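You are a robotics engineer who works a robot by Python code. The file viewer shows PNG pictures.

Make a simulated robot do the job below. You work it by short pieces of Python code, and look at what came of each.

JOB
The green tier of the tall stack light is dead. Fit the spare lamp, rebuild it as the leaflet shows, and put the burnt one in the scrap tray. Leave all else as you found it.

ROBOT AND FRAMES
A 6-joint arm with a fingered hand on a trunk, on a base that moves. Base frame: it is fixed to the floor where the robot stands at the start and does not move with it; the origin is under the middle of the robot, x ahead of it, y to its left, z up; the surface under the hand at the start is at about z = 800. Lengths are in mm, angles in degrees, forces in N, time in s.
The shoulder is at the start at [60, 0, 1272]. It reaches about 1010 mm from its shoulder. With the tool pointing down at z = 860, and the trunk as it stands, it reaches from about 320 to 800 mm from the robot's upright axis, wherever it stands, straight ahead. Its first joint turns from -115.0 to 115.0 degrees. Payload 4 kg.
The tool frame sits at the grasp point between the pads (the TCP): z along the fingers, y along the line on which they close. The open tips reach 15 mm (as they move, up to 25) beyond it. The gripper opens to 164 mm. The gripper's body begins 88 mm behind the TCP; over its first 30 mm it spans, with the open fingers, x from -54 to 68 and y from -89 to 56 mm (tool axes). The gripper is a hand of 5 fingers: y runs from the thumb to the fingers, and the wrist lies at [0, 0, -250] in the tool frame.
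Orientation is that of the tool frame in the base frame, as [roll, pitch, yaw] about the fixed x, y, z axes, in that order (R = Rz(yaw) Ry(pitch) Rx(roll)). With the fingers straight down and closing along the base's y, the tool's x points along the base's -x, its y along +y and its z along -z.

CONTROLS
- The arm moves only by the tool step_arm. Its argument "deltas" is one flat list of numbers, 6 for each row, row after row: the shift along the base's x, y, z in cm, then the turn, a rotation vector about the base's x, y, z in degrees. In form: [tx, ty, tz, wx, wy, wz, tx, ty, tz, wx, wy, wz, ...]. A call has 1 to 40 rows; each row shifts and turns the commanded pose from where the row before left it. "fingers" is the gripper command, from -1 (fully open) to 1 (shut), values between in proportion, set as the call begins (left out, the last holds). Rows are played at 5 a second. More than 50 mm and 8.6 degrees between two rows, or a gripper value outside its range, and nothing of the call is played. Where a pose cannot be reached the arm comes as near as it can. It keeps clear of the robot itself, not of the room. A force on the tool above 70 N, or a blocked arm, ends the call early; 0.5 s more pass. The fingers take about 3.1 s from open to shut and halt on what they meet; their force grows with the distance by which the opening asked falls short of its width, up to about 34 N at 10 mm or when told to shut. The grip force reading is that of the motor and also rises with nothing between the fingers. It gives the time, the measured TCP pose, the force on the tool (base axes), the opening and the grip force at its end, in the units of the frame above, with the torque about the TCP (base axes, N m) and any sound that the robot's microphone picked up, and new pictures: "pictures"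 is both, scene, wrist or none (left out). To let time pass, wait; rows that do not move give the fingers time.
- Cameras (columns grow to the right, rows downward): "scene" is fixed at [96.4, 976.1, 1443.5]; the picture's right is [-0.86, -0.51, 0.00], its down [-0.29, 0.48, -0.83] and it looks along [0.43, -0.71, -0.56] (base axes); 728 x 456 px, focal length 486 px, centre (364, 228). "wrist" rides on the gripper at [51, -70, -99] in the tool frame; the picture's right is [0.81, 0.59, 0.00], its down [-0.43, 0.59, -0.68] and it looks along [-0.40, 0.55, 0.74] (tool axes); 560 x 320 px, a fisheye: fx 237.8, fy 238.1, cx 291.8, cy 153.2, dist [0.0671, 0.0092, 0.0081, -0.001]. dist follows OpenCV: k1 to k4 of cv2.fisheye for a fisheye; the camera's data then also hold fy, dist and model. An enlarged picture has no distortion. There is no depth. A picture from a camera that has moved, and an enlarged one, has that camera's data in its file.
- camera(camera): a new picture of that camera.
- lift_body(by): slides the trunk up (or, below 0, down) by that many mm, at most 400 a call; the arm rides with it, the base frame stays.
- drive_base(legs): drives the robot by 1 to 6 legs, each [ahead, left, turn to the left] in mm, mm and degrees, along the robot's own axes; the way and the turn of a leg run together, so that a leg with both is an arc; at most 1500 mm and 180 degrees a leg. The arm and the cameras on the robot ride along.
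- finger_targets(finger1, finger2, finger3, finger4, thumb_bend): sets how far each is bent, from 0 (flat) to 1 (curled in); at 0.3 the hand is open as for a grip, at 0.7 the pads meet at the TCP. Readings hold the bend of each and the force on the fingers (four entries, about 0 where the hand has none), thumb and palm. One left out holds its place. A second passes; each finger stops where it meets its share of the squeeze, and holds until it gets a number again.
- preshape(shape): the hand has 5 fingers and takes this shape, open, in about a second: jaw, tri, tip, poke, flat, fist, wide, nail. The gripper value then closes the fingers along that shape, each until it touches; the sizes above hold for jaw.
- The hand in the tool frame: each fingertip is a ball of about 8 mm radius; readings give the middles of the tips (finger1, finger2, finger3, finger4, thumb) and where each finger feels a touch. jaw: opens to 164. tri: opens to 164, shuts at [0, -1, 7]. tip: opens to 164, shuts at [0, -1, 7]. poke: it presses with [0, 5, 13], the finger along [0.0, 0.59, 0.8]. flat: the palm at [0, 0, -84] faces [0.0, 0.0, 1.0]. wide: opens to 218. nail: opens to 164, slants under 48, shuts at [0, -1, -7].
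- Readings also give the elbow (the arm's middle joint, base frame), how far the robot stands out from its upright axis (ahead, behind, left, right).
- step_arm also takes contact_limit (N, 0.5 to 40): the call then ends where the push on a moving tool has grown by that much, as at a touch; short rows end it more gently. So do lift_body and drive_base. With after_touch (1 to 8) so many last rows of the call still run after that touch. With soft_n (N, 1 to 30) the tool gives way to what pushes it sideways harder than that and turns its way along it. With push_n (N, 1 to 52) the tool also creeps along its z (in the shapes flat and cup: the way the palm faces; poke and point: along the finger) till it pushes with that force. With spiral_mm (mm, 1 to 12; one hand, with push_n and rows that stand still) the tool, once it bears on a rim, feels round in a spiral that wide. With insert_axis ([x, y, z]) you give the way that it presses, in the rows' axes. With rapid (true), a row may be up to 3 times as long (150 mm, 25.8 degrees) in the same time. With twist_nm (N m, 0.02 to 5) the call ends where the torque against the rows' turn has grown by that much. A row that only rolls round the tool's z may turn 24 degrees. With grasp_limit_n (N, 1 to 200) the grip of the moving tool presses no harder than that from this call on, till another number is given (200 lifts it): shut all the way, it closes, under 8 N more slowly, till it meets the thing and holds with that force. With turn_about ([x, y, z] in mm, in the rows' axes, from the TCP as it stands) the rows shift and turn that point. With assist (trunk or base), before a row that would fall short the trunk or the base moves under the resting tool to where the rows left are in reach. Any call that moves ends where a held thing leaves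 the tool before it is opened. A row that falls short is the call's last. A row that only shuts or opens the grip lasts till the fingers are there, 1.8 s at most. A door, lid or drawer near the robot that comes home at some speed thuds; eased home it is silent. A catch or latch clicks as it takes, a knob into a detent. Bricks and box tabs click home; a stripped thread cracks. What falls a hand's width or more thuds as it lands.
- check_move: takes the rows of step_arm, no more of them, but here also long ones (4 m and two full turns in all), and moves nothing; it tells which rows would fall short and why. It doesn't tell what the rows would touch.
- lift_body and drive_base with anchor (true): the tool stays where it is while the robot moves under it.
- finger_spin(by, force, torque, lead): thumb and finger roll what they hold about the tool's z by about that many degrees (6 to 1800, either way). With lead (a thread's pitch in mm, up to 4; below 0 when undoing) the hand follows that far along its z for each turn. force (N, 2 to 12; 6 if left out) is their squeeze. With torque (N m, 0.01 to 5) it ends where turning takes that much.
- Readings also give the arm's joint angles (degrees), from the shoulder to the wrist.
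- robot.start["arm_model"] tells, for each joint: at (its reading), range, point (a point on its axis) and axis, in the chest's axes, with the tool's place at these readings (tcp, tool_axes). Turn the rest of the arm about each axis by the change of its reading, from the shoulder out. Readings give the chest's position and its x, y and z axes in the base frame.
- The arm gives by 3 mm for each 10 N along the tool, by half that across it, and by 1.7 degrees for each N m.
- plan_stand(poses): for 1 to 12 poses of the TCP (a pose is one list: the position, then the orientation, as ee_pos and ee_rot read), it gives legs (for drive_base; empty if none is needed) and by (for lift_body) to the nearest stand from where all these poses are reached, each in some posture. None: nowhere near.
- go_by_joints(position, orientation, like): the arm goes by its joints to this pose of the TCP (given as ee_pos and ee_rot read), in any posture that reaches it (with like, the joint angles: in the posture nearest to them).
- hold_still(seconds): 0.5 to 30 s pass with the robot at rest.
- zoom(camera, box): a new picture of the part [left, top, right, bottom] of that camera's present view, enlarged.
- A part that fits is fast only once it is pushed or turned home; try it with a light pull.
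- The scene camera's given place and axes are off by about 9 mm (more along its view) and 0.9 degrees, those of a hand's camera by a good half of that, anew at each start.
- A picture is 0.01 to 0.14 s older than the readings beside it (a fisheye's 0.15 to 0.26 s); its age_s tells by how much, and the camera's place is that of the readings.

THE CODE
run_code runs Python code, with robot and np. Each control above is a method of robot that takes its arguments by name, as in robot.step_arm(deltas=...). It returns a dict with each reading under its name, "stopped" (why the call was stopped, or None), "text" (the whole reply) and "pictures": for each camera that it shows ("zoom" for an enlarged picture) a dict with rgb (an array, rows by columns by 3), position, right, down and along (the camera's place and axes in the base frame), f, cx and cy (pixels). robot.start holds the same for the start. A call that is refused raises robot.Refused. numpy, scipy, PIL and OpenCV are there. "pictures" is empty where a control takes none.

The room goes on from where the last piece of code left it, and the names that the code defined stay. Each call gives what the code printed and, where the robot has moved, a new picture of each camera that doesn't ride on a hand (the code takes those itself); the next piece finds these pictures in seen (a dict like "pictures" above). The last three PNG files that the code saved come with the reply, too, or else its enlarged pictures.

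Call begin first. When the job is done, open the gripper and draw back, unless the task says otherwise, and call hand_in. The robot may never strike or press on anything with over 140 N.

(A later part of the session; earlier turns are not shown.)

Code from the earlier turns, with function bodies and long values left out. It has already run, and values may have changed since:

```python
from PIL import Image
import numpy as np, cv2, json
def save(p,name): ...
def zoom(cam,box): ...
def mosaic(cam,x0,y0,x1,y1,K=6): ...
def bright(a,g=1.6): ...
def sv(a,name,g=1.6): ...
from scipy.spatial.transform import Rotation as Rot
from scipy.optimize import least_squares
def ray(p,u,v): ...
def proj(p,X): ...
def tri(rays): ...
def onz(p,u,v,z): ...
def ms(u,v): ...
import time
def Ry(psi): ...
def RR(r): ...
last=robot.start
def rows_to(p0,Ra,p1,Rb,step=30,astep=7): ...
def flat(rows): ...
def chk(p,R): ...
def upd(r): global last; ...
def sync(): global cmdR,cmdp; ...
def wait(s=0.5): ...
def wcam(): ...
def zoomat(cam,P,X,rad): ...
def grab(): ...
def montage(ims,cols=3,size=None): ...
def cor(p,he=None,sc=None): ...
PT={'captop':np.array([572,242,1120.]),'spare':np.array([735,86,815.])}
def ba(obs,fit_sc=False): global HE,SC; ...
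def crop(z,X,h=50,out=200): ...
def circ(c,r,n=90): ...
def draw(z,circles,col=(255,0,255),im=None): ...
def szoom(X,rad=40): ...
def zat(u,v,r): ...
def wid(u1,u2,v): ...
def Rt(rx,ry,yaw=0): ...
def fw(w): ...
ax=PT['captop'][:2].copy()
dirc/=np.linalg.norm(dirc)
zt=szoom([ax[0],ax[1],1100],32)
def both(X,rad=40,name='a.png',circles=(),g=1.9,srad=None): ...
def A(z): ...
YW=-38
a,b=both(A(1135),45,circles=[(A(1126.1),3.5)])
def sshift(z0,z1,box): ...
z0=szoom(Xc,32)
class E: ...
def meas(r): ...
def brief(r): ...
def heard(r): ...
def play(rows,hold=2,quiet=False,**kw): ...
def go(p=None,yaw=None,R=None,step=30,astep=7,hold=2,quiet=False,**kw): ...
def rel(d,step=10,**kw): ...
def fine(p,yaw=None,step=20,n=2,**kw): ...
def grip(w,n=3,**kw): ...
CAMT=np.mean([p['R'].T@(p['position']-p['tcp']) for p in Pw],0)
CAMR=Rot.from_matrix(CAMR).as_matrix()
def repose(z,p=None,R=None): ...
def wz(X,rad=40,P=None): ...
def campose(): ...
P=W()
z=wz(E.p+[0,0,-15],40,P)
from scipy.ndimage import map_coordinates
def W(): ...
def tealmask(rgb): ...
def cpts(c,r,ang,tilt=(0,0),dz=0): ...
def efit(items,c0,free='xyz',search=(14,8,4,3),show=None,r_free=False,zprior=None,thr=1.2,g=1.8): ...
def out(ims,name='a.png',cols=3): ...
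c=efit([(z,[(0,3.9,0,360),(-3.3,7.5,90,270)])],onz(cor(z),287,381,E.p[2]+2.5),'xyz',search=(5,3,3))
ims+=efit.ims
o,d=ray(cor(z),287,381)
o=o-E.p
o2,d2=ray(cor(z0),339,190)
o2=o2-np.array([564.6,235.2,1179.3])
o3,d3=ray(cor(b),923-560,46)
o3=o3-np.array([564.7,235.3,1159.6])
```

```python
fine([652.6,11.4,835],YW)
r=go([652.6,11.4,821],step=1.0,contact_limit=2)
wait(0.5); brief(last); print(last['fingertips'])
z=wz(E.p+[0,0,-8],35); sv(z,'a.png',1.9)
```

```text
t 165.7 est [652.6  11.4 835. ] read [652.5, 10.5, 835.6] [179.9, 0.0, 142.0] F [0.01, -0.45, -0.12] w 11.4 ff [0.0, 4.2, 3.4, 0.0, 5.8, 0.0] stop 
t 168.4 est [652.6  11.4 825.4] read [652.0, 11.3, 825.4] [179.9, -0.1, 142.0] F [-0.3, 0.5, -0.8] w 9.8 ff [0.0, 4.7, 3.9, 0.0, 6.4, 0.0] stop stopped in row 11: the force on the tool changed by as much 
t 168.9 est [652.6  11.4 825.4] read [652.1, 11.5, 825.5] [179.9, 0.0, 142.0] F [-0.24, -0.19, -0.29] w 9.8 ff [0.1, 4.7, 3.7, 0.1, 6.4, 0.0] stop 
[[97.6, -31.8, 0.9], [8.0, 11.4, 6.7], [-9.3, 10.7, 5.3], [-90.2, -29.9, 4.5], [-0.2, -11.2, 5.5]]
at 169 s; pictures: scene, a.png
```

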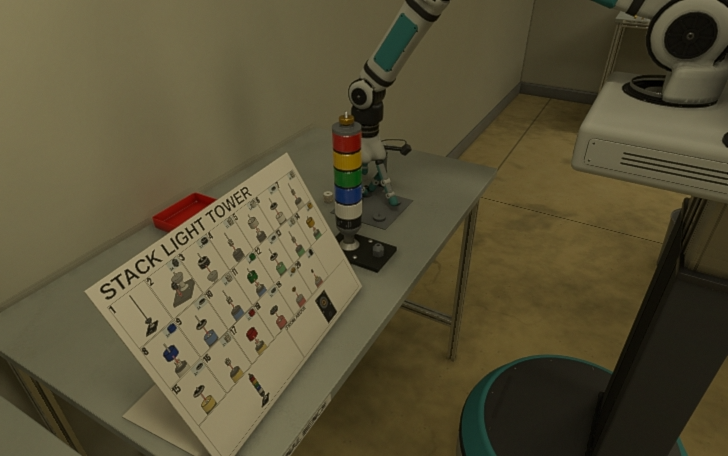

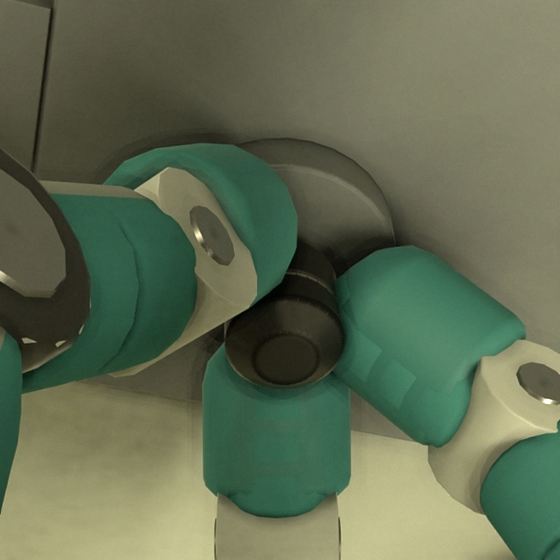

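```python
grip(20,4); grip(36,4); brief(last)
rel([0,0,35],step=7)
z=wz([654,12.6,818],35); print(onz(cor(z),280,280,826)); sv(z,'a.png',1.9); print(last['fingertips'])
```

```text
t 172.0 est [653.2  11.3 826.4] read [652.1, 11.5, 825.4] [179.9, 0.0, 142.0] F [0.0, -0.23, 0.2] w 36.5 ff [0.1, 0.0, 0.0, 0.0, 0.0, 0.0] stop 
t 173.5 est [653.1  11.7 861.3] read [652.7, 13.7, 861.1] [179.9, 0.0, 142.0] F [0.05, -0.04, 0.02] w 36.5 ff [0.0, 0.0, 0.0, 0.1, 0.0, 0.1] stop 
[647.61  10.75 826.  ]
[[111.6, -35.7, -11.7], [15.2, 20.9, 6.0], [-15.3, 20.9, 5.2], [-113.3, -36.2, -11.3], [0.0, -26.7, 6.5]]
at 174 s; pictures: scene, a.png
```

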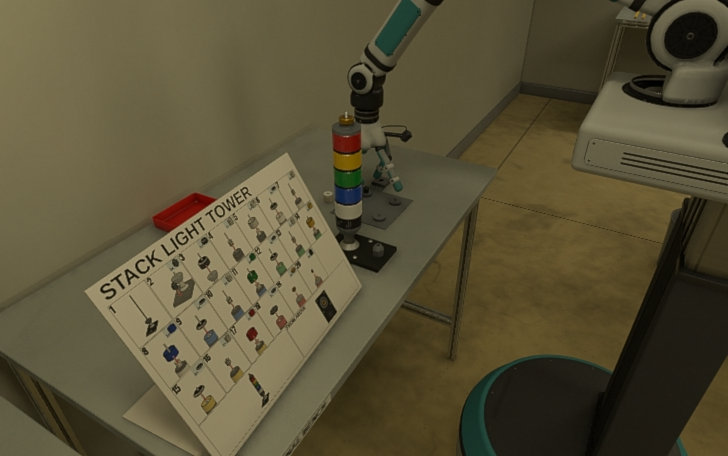

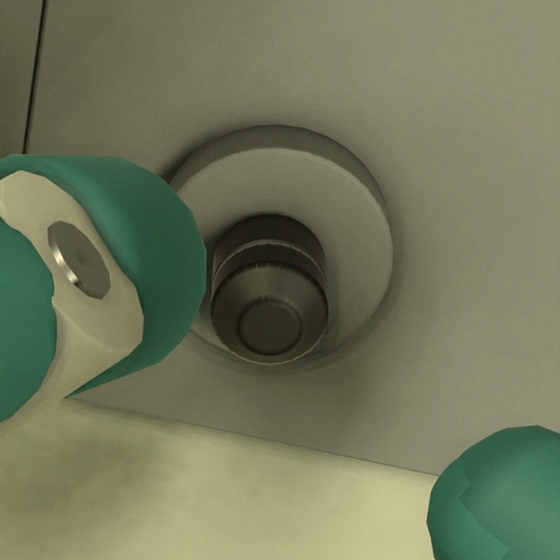

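```python
go([650,20,1165],YW,step=40); grip(48,3); go(A(1165),YW); fine(A(1135),YW)
zs=szoom(A(1103),22); ref_nut=zs
z=wz(A(1095),40)
c=efit([(z,[(0,27.8,-100,100)])],A(1089),'xy'); print('cover',c,efit.info); ims=efit.ims
c=efit([(z,[(0,13.6,0,360)])],A(1106),'xyzr',zprior=(1106.2,0.1)); print('nut',c,efit.info); ims+=efit.ims
out(ims); sv(zs,'b.png',2.2)
q=cor(zs); zz=np.arange(1107,1116,0.02); pts=proj(q,np.c_[np.tile(ax+dirc*3,(len(zz),1)),zz])
g=zs['rgb'].astype(float).mean(2); pr=sum(map_coordinates(g,[pts[:,1],pts[:,0]+o],order=1) for o in range(-8,9,2)); pr-=pr.mean()
ps=np.arange(0.6,3,0.01); am=[abs((pr*np.exp(2j*np.pi*zz/p)).sum()) for p in ps]; print('pitch',ps[np.argmax(am)])
```

```text
t 175.8 est [ 649.9   20.3 1164.6] read [649.7, 20.6, 1164.2] [179.9, 0.0, 142.0] F [0.08, 0.09, 0.17] w 36.5 ff [0.0, 0.0, 0.0, 0.1, 0.0, 0.1] stop 
t 179.1 est [ 567.2  235.7 1164.4] read [567.9, 235.2, 1163.8] [179.9, 0.2, 142.0] F [-0.01, 0.25, -0.27] w 48.2 ff [0.0, 0.1, 0.1, 0.0, 0.1, 0.0] stop 
t 181.1 est [ 566.5  236.4 1134.9] read [566.2, 237.0, 1134.8] [-179.9, 0.0, 142.0] F [0.34, -0.52, 0.49] w 48.2 ff [0.0, 0.1, 0.0, 0.0, 0.1, 0.0] stop 
cover [ 564.74  235.74 1089.  ] (37, 53)
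nut [ 565.31  235.93 1106.2     0.      0.      0.38] (106, 128)
pitch 1.0100000000000002
at 181 s; pictures: scene, a.png, b.png
```

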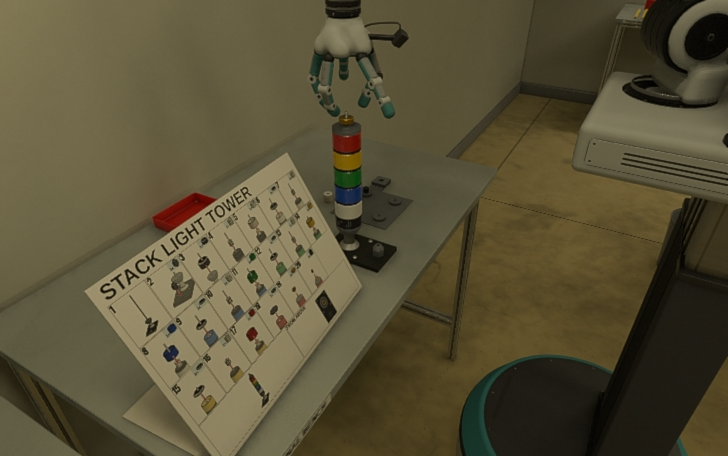

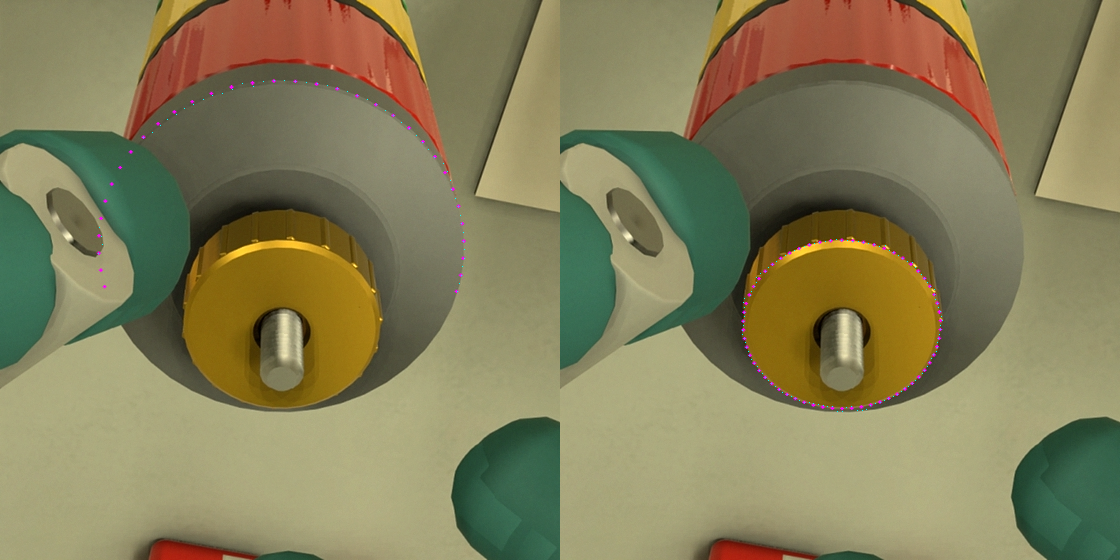

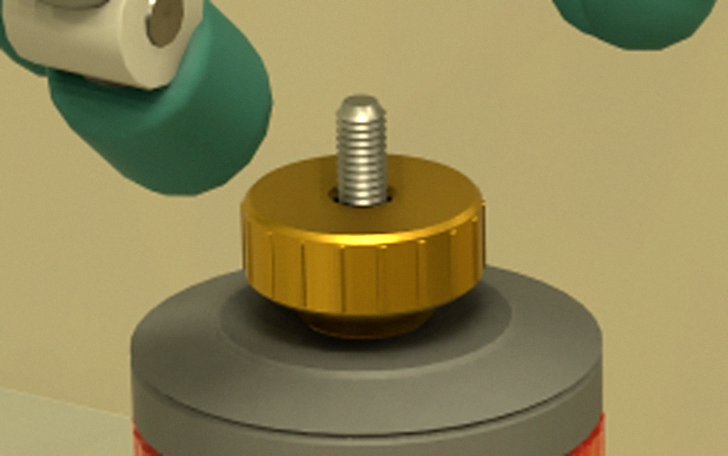

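```python
go([566,236,1108.5],YW,step=4,contact_limit=3); fine([566,236,1108.5],YW,n=1)
r=upd(robot.finger_spin(by=-360,force=8,lead=-1.0)); print(r['text'])
zs=szoom(A(1103),22); z=wz(A(1100),35)
out([bright(z['rgb'],1.8),bright(zs['rgb'],2.2)])
```

```text
t 183.1 est [ 565.9  236.  1108.7] read [565.1, 235.8, 1109.6] [-179.9, 0.0, 142.0] F [-0.33, 0.04, -0.12] w 48.2 ff [0.0, 0.0, 0.1, 0.0, 0.1, 0.0] stop 
t 184.0 est [ 566.   236.  1108.5] read [565.1, 235.9, 1109.6] [-179.9, 0.0, 142.0] F [0.35, 0.11, 0.09] w 48.2 ff [0.0, 0.1, 0.1, 0.0, 0.0, 0.0] stop 
time: 220.6
ee_pos: [566.6, 235.2, 1107.1]
ee_rot: [-179.8, -0.6, 142.0]
wrist_force: [0.1, -0.6, 0.4]
mean force: [0.43, 0.03, -0.22]
torque: [0.02, 0.01, 0.0]
gripper_width: 32.2
finger_force: 0.1
shape: tip
bend: [0.0, 0.62, 0.62, 0.0, 0.62]
finger forces: [0.1, 0.1, 0.0, 0.1, 0.0, 0.0]
fingertips: [[111.6, -35.7, -11.7], [15.1, 20.7, 7.4], [-14.0, 19.7, 6.9], [-113.3, -36.2, -11.3], [0.1, -25.2, 7.1]]
joint angles: [-24.6, 29.0, 0.0, 96.2, 0.6, 55.1, -27.7]
elbow: [245.1, 81.1, 1561.3]
trunk travel left (down, up): [-800.0, 190.0]
robot x, y, heading: [-1.5, -2.5, -0.2]
stands out: [646.0, 308.0, 308.0, 308.0]
chest position: [2.3, 2.0, 1271.9]
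chest axes: [[1.0, 0.0, -0.0015], [0.0, 1.0, -0.0017], [0.0015, 0.0017, 1.0]]
fingers rolled: -360.0
strokes: 4
at 221 s; pictures: scene, a.png
```

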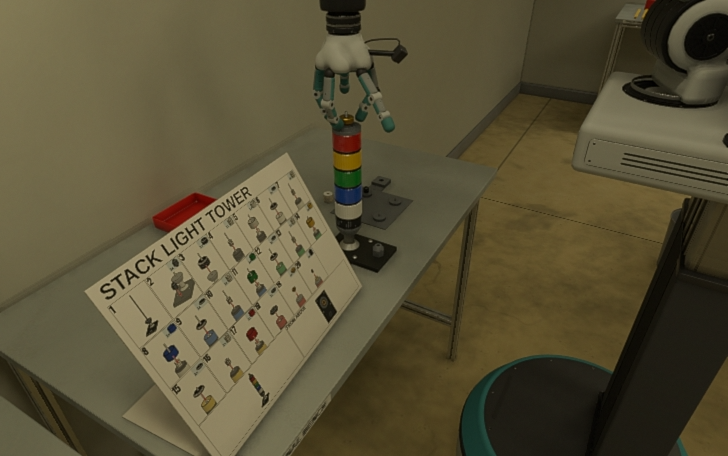

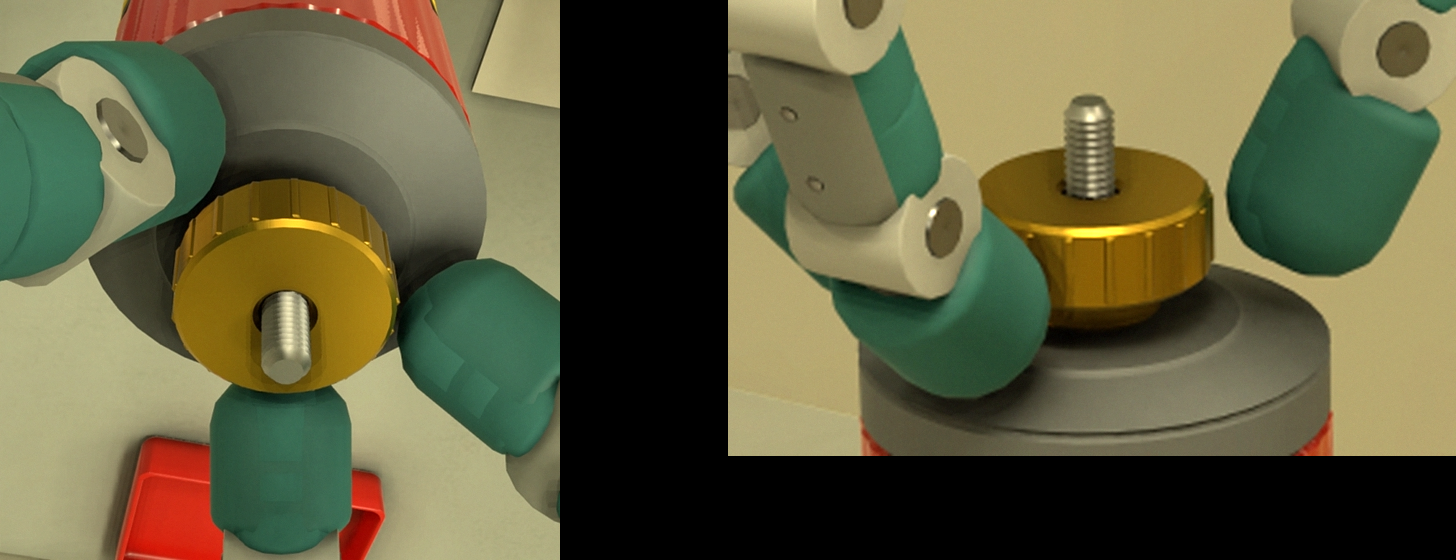

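```python
print(campose()[0],E.p)
def nutz(z0=None):
    zs=szoom(A(1108),22); 
    f=zs['rgb'].astype(float); m=(f[...,0]>1.25*f[...,1])&(f[...,2]<0.35*f[...,1])&(f[...,0]>25)
    return zs
t0=time.time()
zs0=zs
r=upd(robot.finger_spin(by=-720,force=8,lead=-1.0)); print(r['text'][-200:], r['ee_pos'], r['ee_rot'],time.time()-t0)
print(campose()[0])
zs=szoom(A(1103),22)
print('hand',sshift(zs0,zs,(520,5,715,260))[0]*0.118,'nut',sshift(zs0,zs,(400,150,490,300))[0]*0.118)
out([bright(zs0['rgb'],2.2),bright(zs['rgb'],2.2)])
```

```text
[ 566.81  234.87 1108.84] [ 566.17  235.76 1108.57]
 -2.5, -0.2]
stands out: [644.0, 308.0, 308.0, 308.0]
chest position: [2.3, 2.0, 1271.9]
chest axes: [[1.0, 0.0, -0.0015], [0.0, 1.0, -0.0017], [0.0015, 0.0017, 1.0]]
fingers rolled: -720.0
strokes: 6 [567.8, 236.4, 1108.6] [-179.8, -0.6, 142.3] 106.56421422958374
[ 566.7   235.84 1109.08]
Traceback (most recent call last):
  File "code29", line 12, in <module>
    print('hand',sshift(zs0,zs,(520,5,715,260))[0]*0.118,'nut',sshift(zs0,zs,(400,150,490,300))[0]*0.118)
                 ~~~~~~^^^^^^^^^^^^^^^^^^^^^^^^
  File "code20", line 8, in sshift
    return np.array([x+sub(*m[y,x-1:x+2])-x0,y+sub(*m[y-1:y+2,x])-y0]),v
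                                               ~~~^^^^^^^^^^^^^^^
TypeError: sshift.<locals>.sub() missing 3 required positional arguments: 'a', 'b', and 'c'
at 285 s; pictures: scene, 354_zoom.png
```

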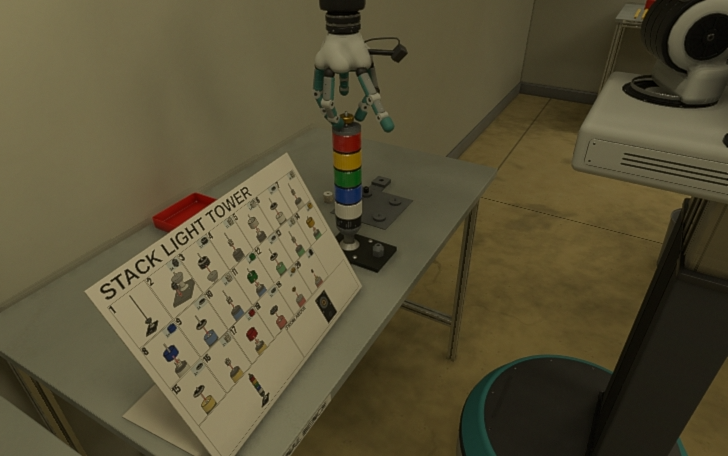

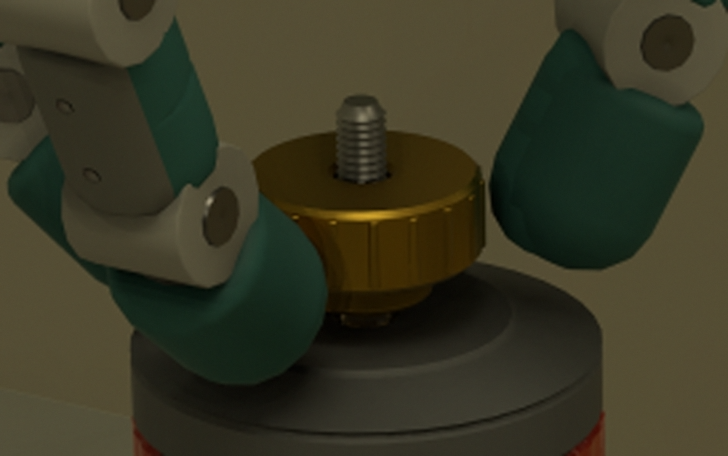

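```python
def resync():
    p,R=campose(); E.p=0.6*p+0.4*np.array(last['ee_pos']); E.v=np.ones(3)*0.25; E.R=R; E.va=0.03
resync(); go([566.2,236,1111.5],YW,step=2)
t0=time.time()
r=upd(robot.finger_spin(by=-1800,force=8,lead=-1.0)); print(r['text'][-120:], r['ee_pos'], r['ee_rot'],r['gripper_width'],time.time()-t0)
resync(); print(E.p)
zs=szoom(A(1110),22); sv(zs,'a.png',2.2)
```

```text
t 285.4 est [ 565.9  236.  1111.8] read [565.4, 236.0, 1112.3] [-179.9, -0.1, 142.3] F [-0.46, 0.06, 0.02] w 31.2 ff [0.0, 0.0, 0.0, 0.1, 0.0, 0.0] stop 
-0.0018], [0.0016, 0.0018, 1.0]]
fingers rolled: -840.0
strokes: 6
stopped: it has come off its thread and is still held [563.8, 235.5, 1119.0] [-179.8, 0.2, -97.2] 22.6 66.79612255096436
[ 564.85  235.32 1117.98]
at 347 s; pictures: scene, a.png
```

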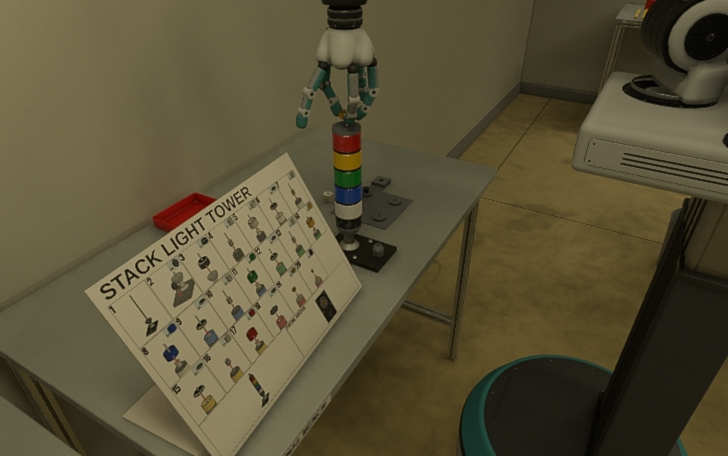

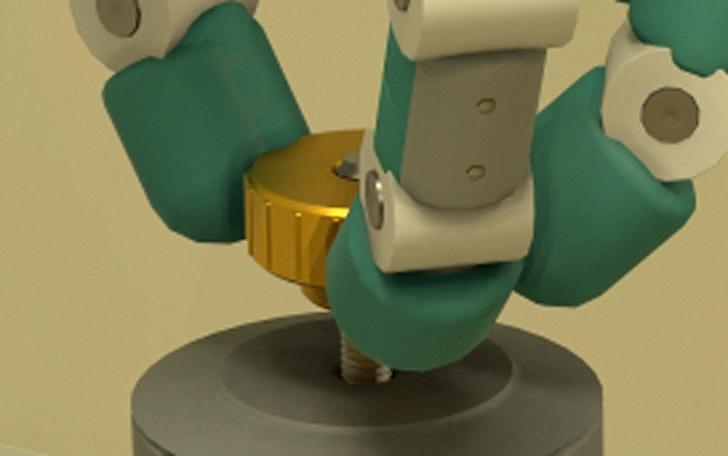

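```python
print(last['fingertips'],last['finger forces'],last['joint angles'])
r=rel([0,0,10],step=1.5,contact_limit=4)
if not r['stopped']: r=rel([0,0,22],step=3,contact_limit=4)
zs=szoom(A(1122),35); z=wz(A(1135),40)
out([bright(z['rgb'],1.8),bright(zs['rgb'],2.2)])
```

```text
[[88.8, -28.3, 5.1], [11.1, 15.4, 6.9], [-12.0, 15.4, 6.5], [-88.2, -29.5, 5.0], [0.7, -18.6, 6.3]] [0.0, 4.9, 4.1, 0.0, 7.3, 0.0] [-24.9, 27.6, 0.0, 96.8, 0.0, 55.1, -147.9]
t 348.9 est [ 564.9  235.9 1127.8] read [565.1, 237.1, 1127.3] [-179.8, 0.2, -97.2] F [0.05, 0.26, -0.27] w 23.4 ff [0.0, 5.2, 4.2, 0.0, 8.1, 0.0] stop 
t 351.2 est [ 565.2  236.1 1150.2] read [566.0, 236.7, 1151.6] [-179.8, 0.2, -97.2] F [0.03, 0.19, -0.66] w 22.3 ff [0.0, 5.1, 4.0, 0.0, 7.6, 0.1] stop
at 351 s; pictures: scene, a.png
```

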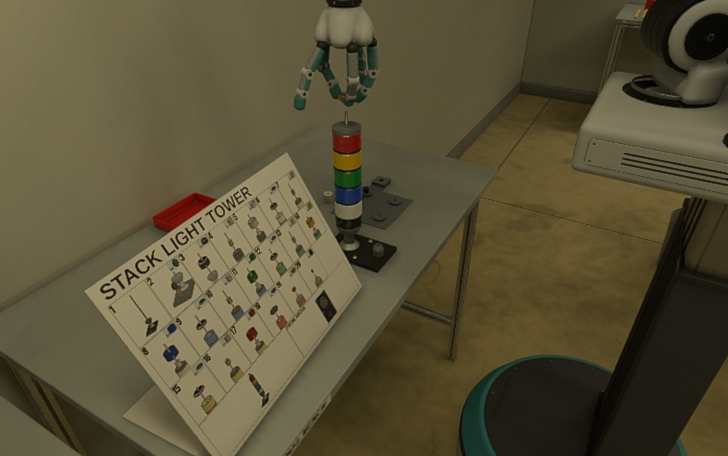

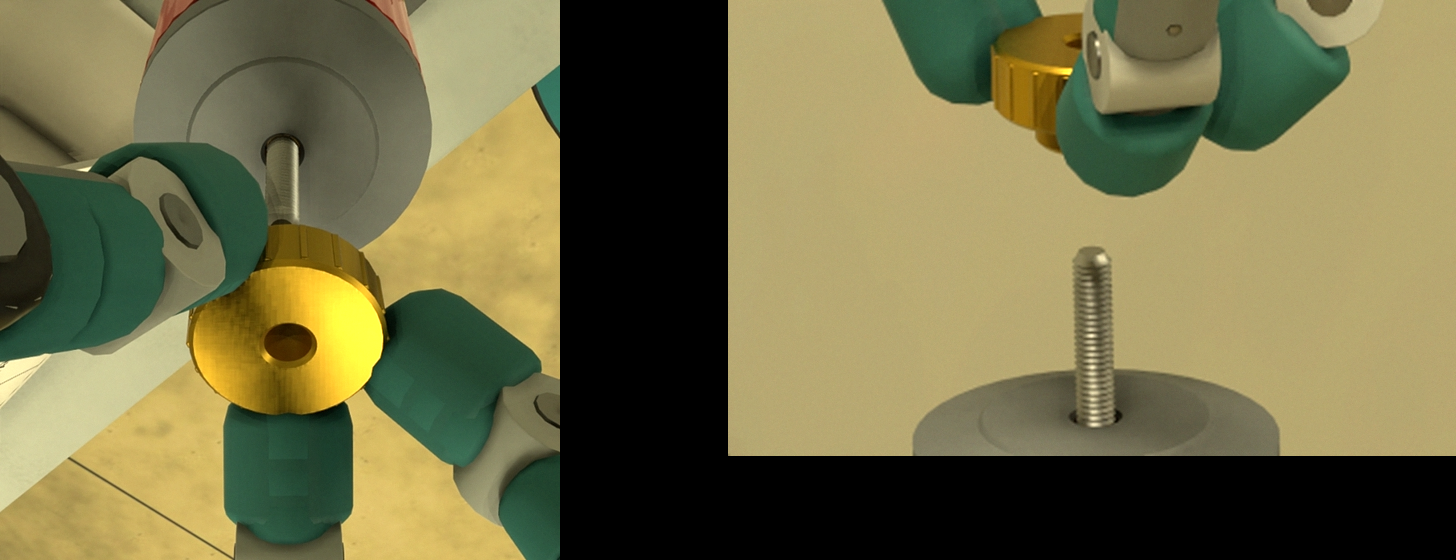

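```python
print('nut top in hand',tri([ray(cor(z),290,343),ray(cor(zs),1083-728,41)])[0]-E.p,'rod tip',tri([ray(cor(zs),1092-728,251),(np.r_[ax,0],np.array([0,0,1.]))]))
go([560,60,1160],YW); go([490,-180,900],YW); fine([490,-180,825],YW)
r=go([490,-180,811],step=1.0,contact_limit=2); wait(0.5); brief(last)
z=wz(E.p+[0,0,-8],35); sv(z,'a.png',1.9); print(last['fingertips'])
```

```text
nut top in hand [ 2.33 -1.42 -0.91] rod tip (array([ 566.57,  236.17, 1118.53]), [0.03247477991190579, 0.032474779911894125])
t 355.4 est [ 561.    60.5 1159.7] read [561.3, 60.7, 1159.6] [-179.7, 0.1, 142.0] F [0.17, -0.18, -0.25] w 22.7 ff [0.1, 5.4, 4.4, 0.1, 7.9, 0.0] stop 
t 359.2 est [ 488.9 -180.1  899.7] read [488.3, -180.2, 899.6] [-179.8, 0.1, 142.1] F [-0.26, -0.28, -0.51] w 23.4 ff [0.1, 4.9, 4.8, 0.0, 7.9, 0.0] stop 
t 361.6 est [ 490.2 -180.4  825. ] read [490.8, -181.2, 824.9] [-179.8, 0.1, 142.1] F [0.13, -0.12, -0.24] w 23.4 ff [0.0, 4.9, 4.6, 0.0, 7.4, 0.0] stop 
t 364.3 est [ 490.1 -180.2  817.1] read [489.3, -180.6, 817.1] [-179.8, 0.1, 142.1] F [0.2, -0.1, 0.5] w 24.1 ff [0.0, 4.7, 5.7, 0.0, 8.1, 0.0] stop stopped in row 11: the force on the tool changed by as much 
t 364.8 est [ 490.1 -180.2  817.1] read [489.2, -180.6, 817.3] [-179.8, 0.1, 142.1] F [0.74, 0.27, 0.84] w 22.9 ff [0.0, 3.2, 4.0, 0.0, 5.4, 0.0] stop 
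[[89.9, -28.8, 5.2], [11.1, 15.1, 6.6], [-11.3, 15.2, 5.7], [-89.8, -29.2, 4.6], [-0.1, -19.9, 7.1]]
at 365 s; pictures: scene, a.png
```

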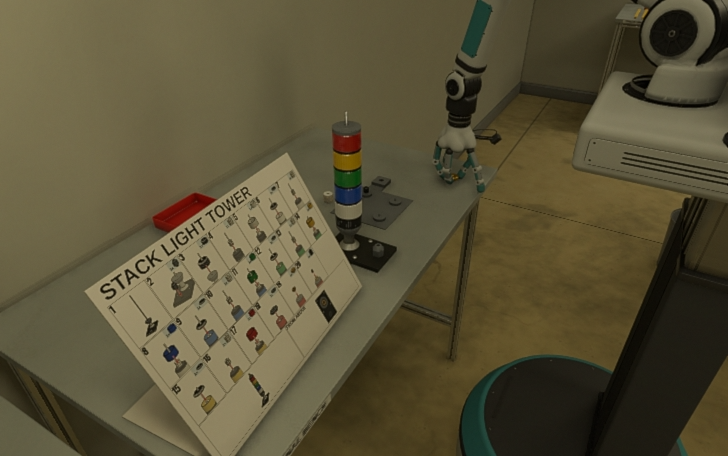

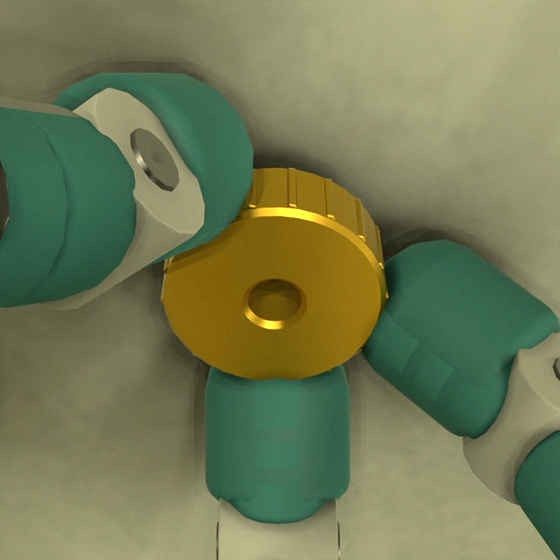

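```python
grip(32,4); grip(46,4)
rel([0,0,30],step=6)
z=wz([490,-180,812],35); c=efit([(z,[(0,13.98,0,360)])],onz(cor(z),280,290,815),'xyz',search=(20,10,5,3)); print('nut',c,efit.info); ims=efit.ims
PK={'cap':np.array([654,12.6,826.]),'nut':c}
go([500,-120,1160],YW,step=40)
upd(robot.preshape(shape='jaw')); grip(76,6)
go(A(1160),YW); fine(A(1125),YW)
z=wz(A(1090),45)
c=efit([(z,[(0,27.8,0,360)])],A(1089),'xyzr',zprior=(1089,0.1)); print('cover',c,efit.info); ims+=efit.ims
c=efit([(z,[(0,28,60,300)])],A(1089),'xyz'); print('cover',c,efit.info); ims+=efit.ims
out(ims); print(last['fingertips'])
```

```text
t 370.2 est [ 489.6 -180.6  846.4] read [489.7, -180.2, 846.7] [-179.8, 0.1, 142.1] F [-0.26, 0.2, -0.19] w 44.6 ff [0.0, 0.0, 0.1, 0.0, 0.0, 0.0] stop 
nut [ 488.51 -181.72  814.94] (105, 114)
t 372.4 est [ 500.2 -119.7 1160.2] read [500.5, -119.4, 1160.3] [-179.9, -0.1, 142.1] F [0.16, 0.04, 0.64] w 44.6 ff [0.0, 0.0, 0.1, 0.0, 0.0, 0.1] stop 
t 380.4 est [ 566.8  236.  1160.4] read [566.9, 235.9, 1160.6] [179.8, 0.0, 141.9] F [-0.14, 0.16, 0.05] w 76.2 ff [0.0, 0.0, 0.0, 0.0, 0.0, 0.0] stop 
t 382.4 est [ 566.4  236.8 1125. ] read [566.0, 238.5, 1125.1] [179.8, 0.0, 141.9] F [0.13, 0.07, 0.3] w 76.2 ff [0.0, 0.0, 0.0, 0.1, 0.1, 0.0] stop 
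cover [ 565.1   235.82 1089.      0.      0.      0.03] (124, 128)
cover [ 565.65  235.95 1088.13] (77, 80)
[[43.4, -13.8, 7.1], [27.3, 38.0, 6.8], [-26.6, 36.4, 6.7], [-44.9, -14.3, 6.1], [-0.3, -45.6, 6.4]]
at 382 s; pictures: scene, a.png
```

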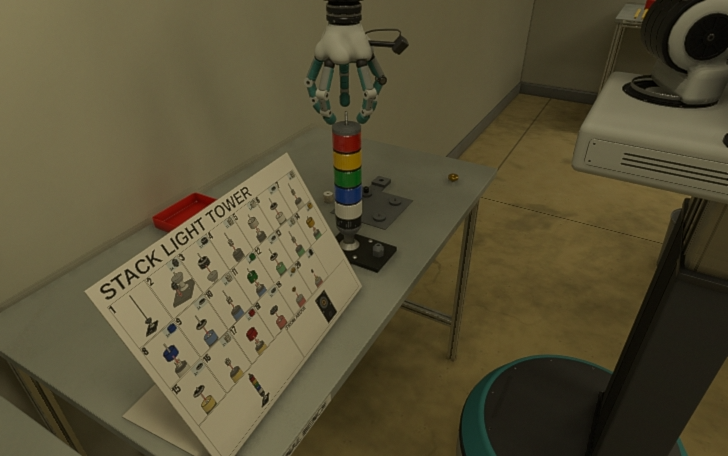

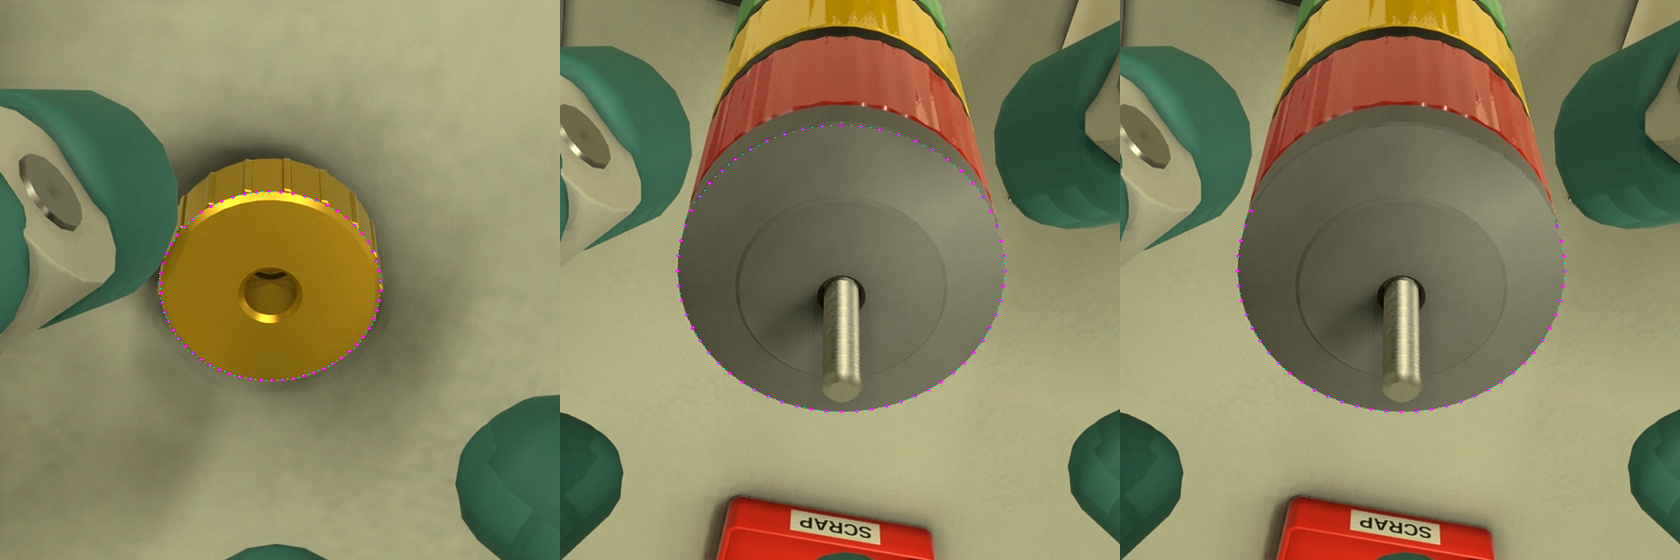

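```python
print('rod tip',onz(cor(z),281,392,1118.5),onz(cor(z),281,392,1117.5))
AX=np.array([566.1,236.0])
def B(z): return np.r_[AX,z]
def shut(n=6,rows=8):
    r=upd(robot.step_arm(deltas=[0]*6*rows,fingers=1,grasp_limit_n=n)); heard(r)
    print('w',r['gripper_width'],'ff',r['finger forces'],'F',r.get('mean force'),[l for l in r['text'].split('\n') if l.startswith('touch')],r['fingertips']); return r
go(B(1092.3),YW,step=5,contact_limit=3); fine(B(1092.3),YW,n=1)
shut(7)
a,b=both(B(1085),48)
```

```text
rod tip [ 564.97  235.75 1118.5 ] [ 565.73  235.96 1117.5 ]
t 384.4 est [ 566.4  236.  1092. ] read [567.7, 235.8, 1090.4] [179.9, 0.0, 141.9] F [0.18, 0.28, 0.25] w 76.2 ff [0.1, 0.1, 0.1, 0.1, 0.0, 0.0] stop 
t 385.3 est [ 566.1  236.  1092.3] read [567.7, 235.8, 1090.5] [179.9, 0.0, 141.9] F [-0.33, -0.02, 0.01] w 76.2 ff [0.1, 0.1, 0.0, 0.0, 0.1, 0.0] stop 
w 49.7 ff [6.3, 6.5, 6.8, 5.5, 7.2, 0.0] F [-0.06, 0.1, 0.04] ['touch: [[26.3, -8.4, 6.0], [16.5, 21.5, 6.1], [-16.0, 21.7, 6.2], [-25.7, -9.3, 6.6], [-1.2, -27.1, 6.9]]'] [[31.1, -10.8, 5.5], [19.2, 27.4, 6.8], [-19.8, 25.5, 6.1], [-31.4, -10.4, 6.8], [0.1, -32.5, 6.9]]
at 388 s; pictures: scene, a.png
```

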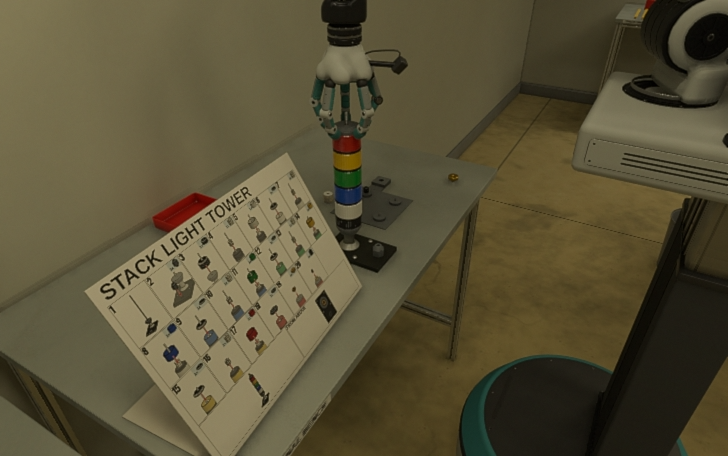

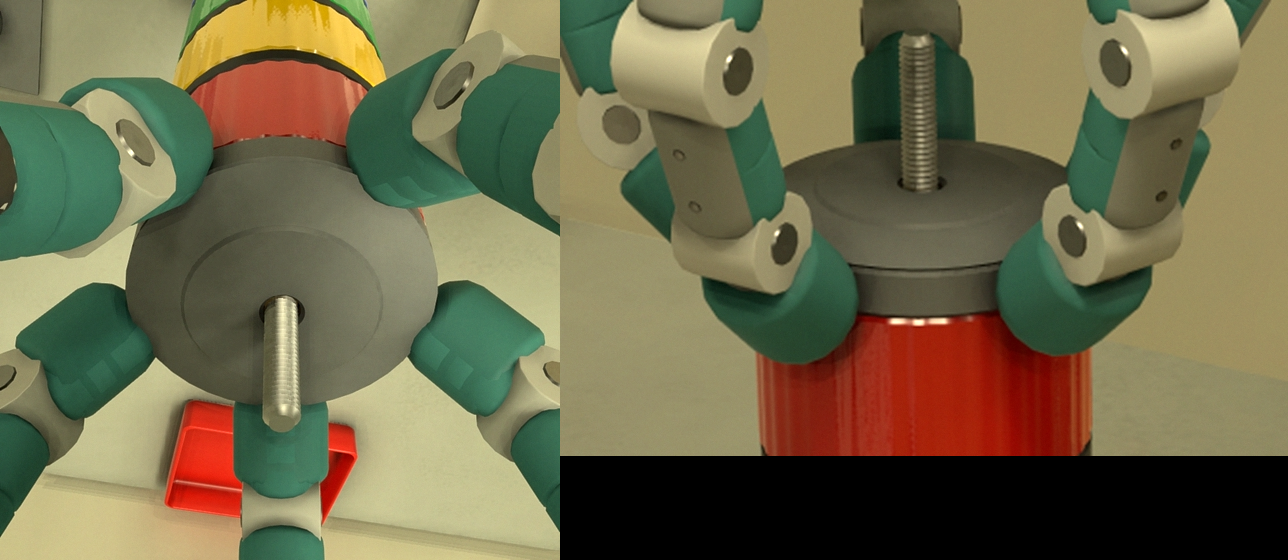

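```python
r=rel([0,0,8],step=1.5,contact_limit=5)
a,b=both(B(1088),48)
```

```text
t 389.7 est [ 566.2  236.2 1100. ] read [567.1, 236.8, 1098.3] [179.8, 0.1, 142.0] F [-0.15, 0.0, -0.37] w 49.7 ff [6.3, 6.5, 6.9, 5.5, 7.2, 0.0] stop
at 390 s; pictures: scene, a.png
```

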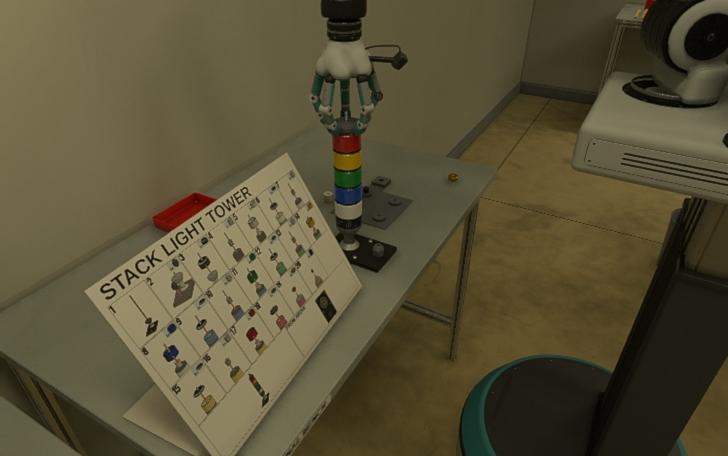

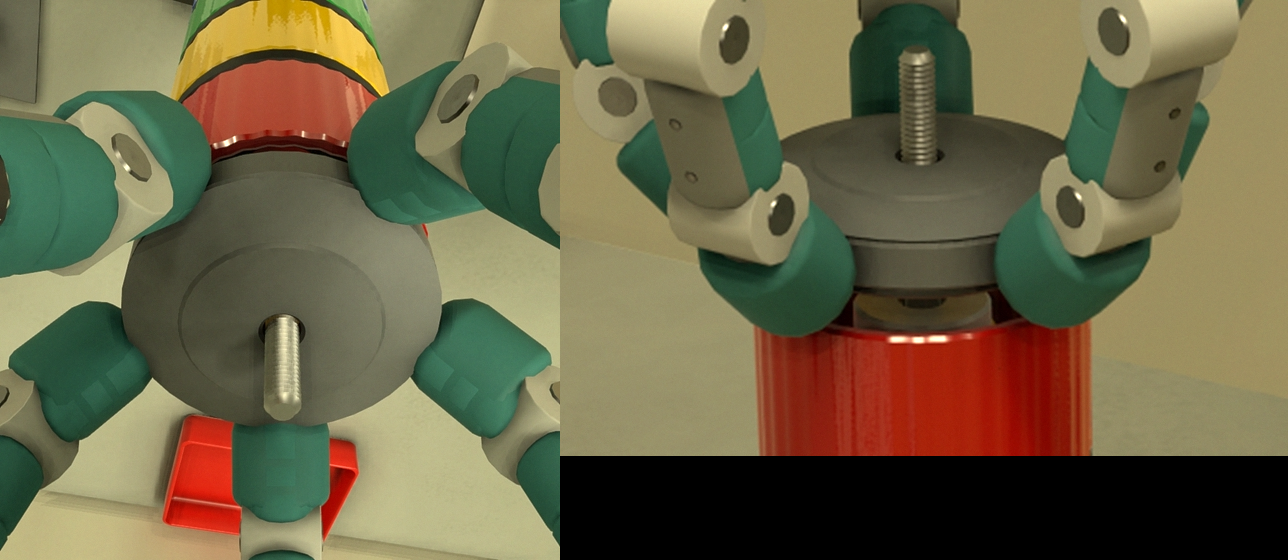

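```python
r=rel([0,0,45],step=3,contact_limit=5)
zs=szoom(A(1110),45); z=wz(E.p+[0,0,-5],42)
c=efit([(z,[(0,27.85,0,360)])],E.p+[0,0,-3.5],'xyzab'); print('cover in hand',c[:3]-E.p,c[3:5],efit.info); ims=efit.ims+[bright(zs['rgb'],2)]
assert not r['stopped']
go([568,60,1150],YW); go([569,11,900],YW); 
go([552,6,880],YW,hold=3)
z=wz(PT['peg1']-[0,0,8],30); cs=efit([(z,[(0,16,0,360)])],PT['peg1']-[0,0,8],'xyz'); print('stand',cs,efit.info); ims+=efit.ims
out(ims)
```

```text
t 393.3 est [ 566.3  236.1 1144.8] read [566.6, 235.8, 1143.3] [179.7, 0.1, 142.0] F [0.39, 0.4, -0.11] w 50.4 ff [6.1, 7.2, 6.5, 5.5, 7.7, 0.0] stop 
cover in hand [-1.12 -0.34 -2.54] [ 0.43 -1.17] (57, 62)
t 395.1 est [ 568.1   60.1 1150.1] read [568.5, 60.5, 1150.3] [179.7, 0.1, 142.0] F [0.07, -0.25, -0.29] w 50.3 ff [6.2, 7.2, 6.7, 5.4, 7.4, 0.0] stop 
t 397.5 est [569.3  10.9 899.8] read [569.7, 10.8, 899.6] [179.9, 0.0, 142.0] F [0.31, 0.09, -1.26] w 50.8 ff [7.0, 6.7, 7.1, 5.0, 7.1, 0.1] stop 
t 398.4 est [551.9   6.  879.9] read [551.6, 5.9, 879.6] [179.9, 0.0, 142.0] F [-0.15, 0.15, -0.44] w 50.8 ff [7.0, 6.7, 6.9, 4.9, 7.1, 0.1] stop 
stand [571.29  11.09 805.88] (17, 31)
at 398 s; pictures: scene
```

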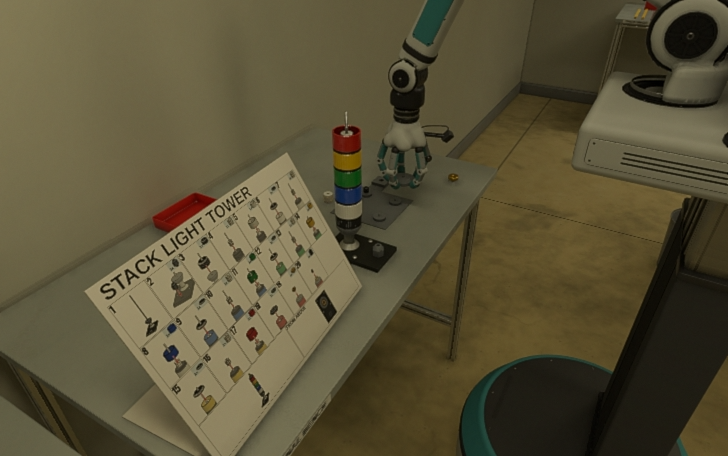

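```python
import os
print(os.path.getmtime('a.png'))
out(ims,'k1.png')
```

```text
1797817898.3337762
at 398 s; pictures: none, as the robot has not moved
```

View /workdir/runs/start0/k1.png

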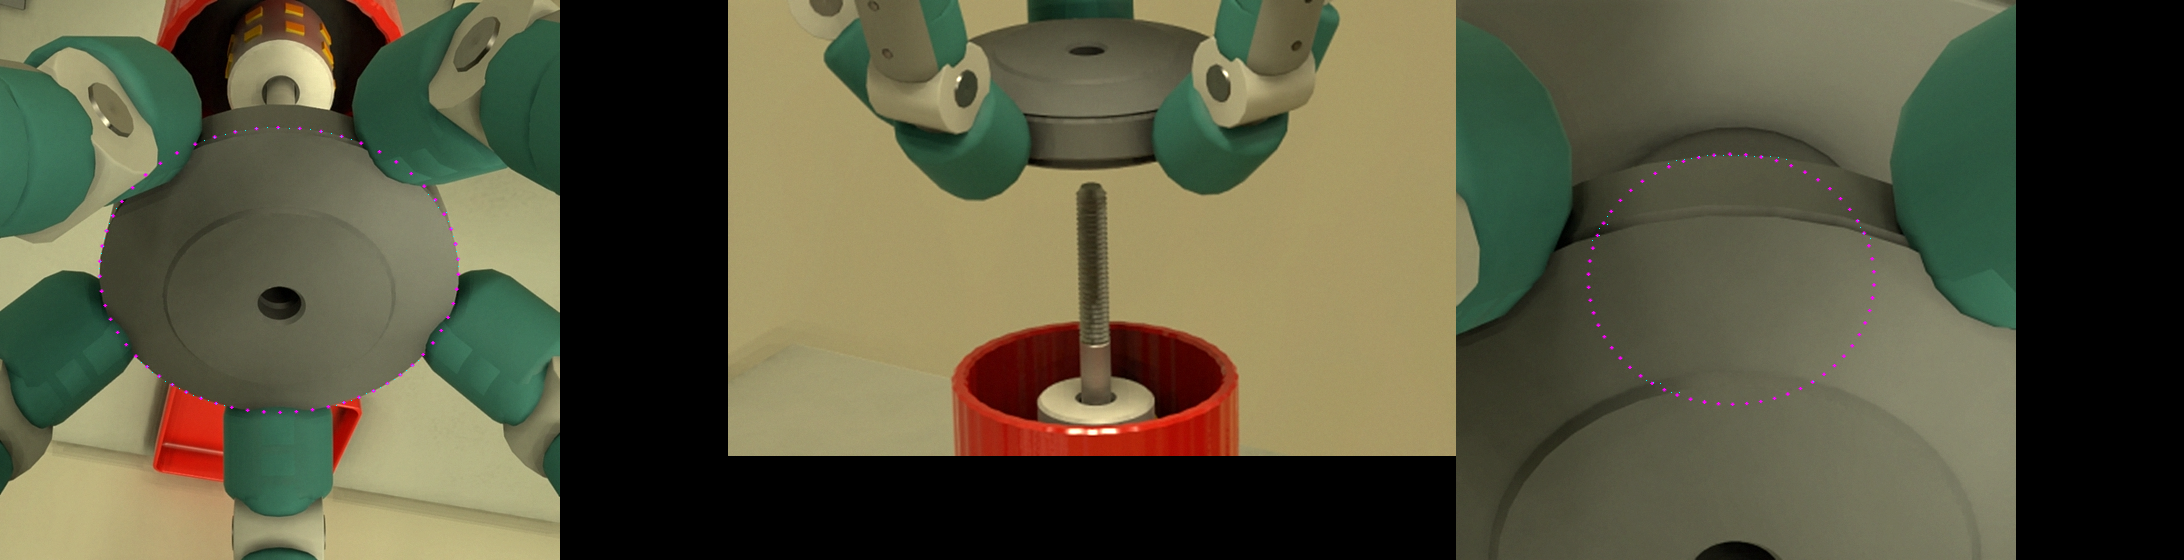

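```python
def out(ims,name='a.png',cols=3):
    ims=[bright(i['rgb'],1.9) if isinstance(i,dict) else i for i in ims]
    ims=[i[:,(i.shape[1]-560)//2:][:,:560] if i.shape[1]>560 else i for i in ims]
    Image.fromarray(montage(ims,min(cols,len(ims)))).save(name)
def held(r,dz,arc=(0,360),rad=None,free='xyz',search=(14,8,4,3)):
    z=wz(E.p+[0,0,dz],rad or max(r*1.5,28))
    c=efit([(z,[(0,r,*arc)])],E.p+[0,0,dz],free,search=search); o=c[:3]-z['tcp']; print('in hand',o,c[3:5],efit.info); return o
def stand(k):
    z=wz(PT[k]-[0,0,8],30); cs=efit([(z,[(0,16,0,360)])],PT[k]-[0,0,8],'xyz'); print('stand',k,cs,efit.info); return cs
go([592,18,895],YW,hold=3)
cs=stand('peg1'); ims=efit.ims
o=held(27.85,-2.5); ims+=efit.ims
out(ims)
```

```text
t 399.5 est [592.1  18.3 895. ] read [592.5, 19.4, 895.0] [179.9, 0.0, 142.0] F [0.34, 0.21, -0.37] w 50.4 ff [6.7, 6.8, 7.1, 5.1, 7.4, 0.0] stop 
stand peg1 [569.81  11.74 808.51] (108, 120)
in hand [-0.66 -0.25 -2.25] [] (59, 61)
at 400 s; pictures: scene, a.png
```

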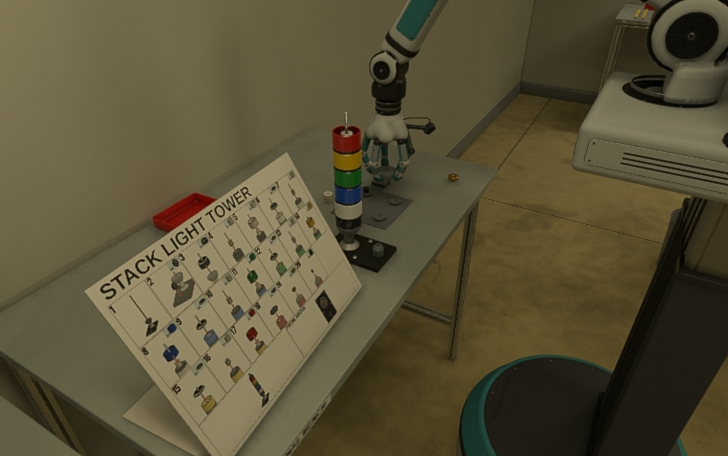

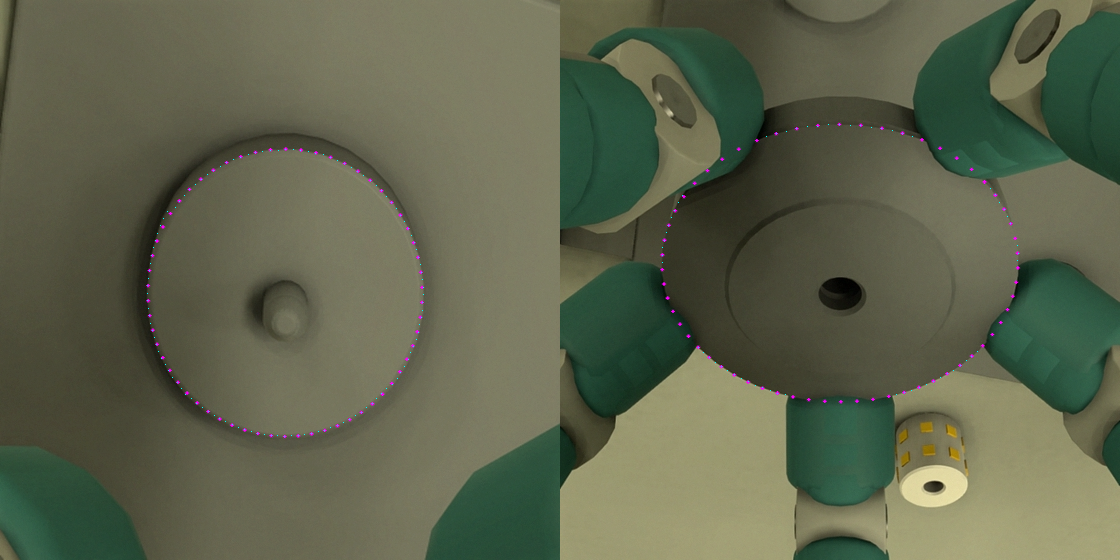

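```python
t=np.array([569.4,11.5])-o[:2]
fine([*t,836],YW)
r=go([*t,818],step=1.0,contact_limit=2); wait(0.5); brief(last)
o2=held(27.85,-2.5,free='xyzab'); out(efit.ims+[szoom([*t,820],45)])
```

```text
t 402.0 est [570.1  11.8 836. ] read [569.4, 11.4, 835.1] [179.9, 0.0, 142.0] F [0.02, -0.17, -0.31] w 50.4 ff [6.5, 6.8, 7.0, 5.1, 7.2, 0.0] stop 
t 405.2 est [570.1  11.8 824.5] read [569.7, 12.0, 824.5] [179.9, 0.0, 142.0] F [0.6, -0.8, 1.0] w 50.2 ff [5.5, 7.5, 6.2, 5.5, 7.7, 0.1] stop stopped in row 13: the force on the tool changed by as much 
t 405.7 est [570.1  11.8 824.5] read [569.7, 12.1, 824.6] [179.9, 0.0, 142.0] F [0.22, 0.28, 0.28] w 50.1 ff [6.0, 7.0, 6.4, 5.5, 7.4, 0.1] stop 
in hand [-1.22 -0.62 -2.33] [ 0.86 -1.59] (58, 61)
at 406 s; pictures: scene, a.png
```

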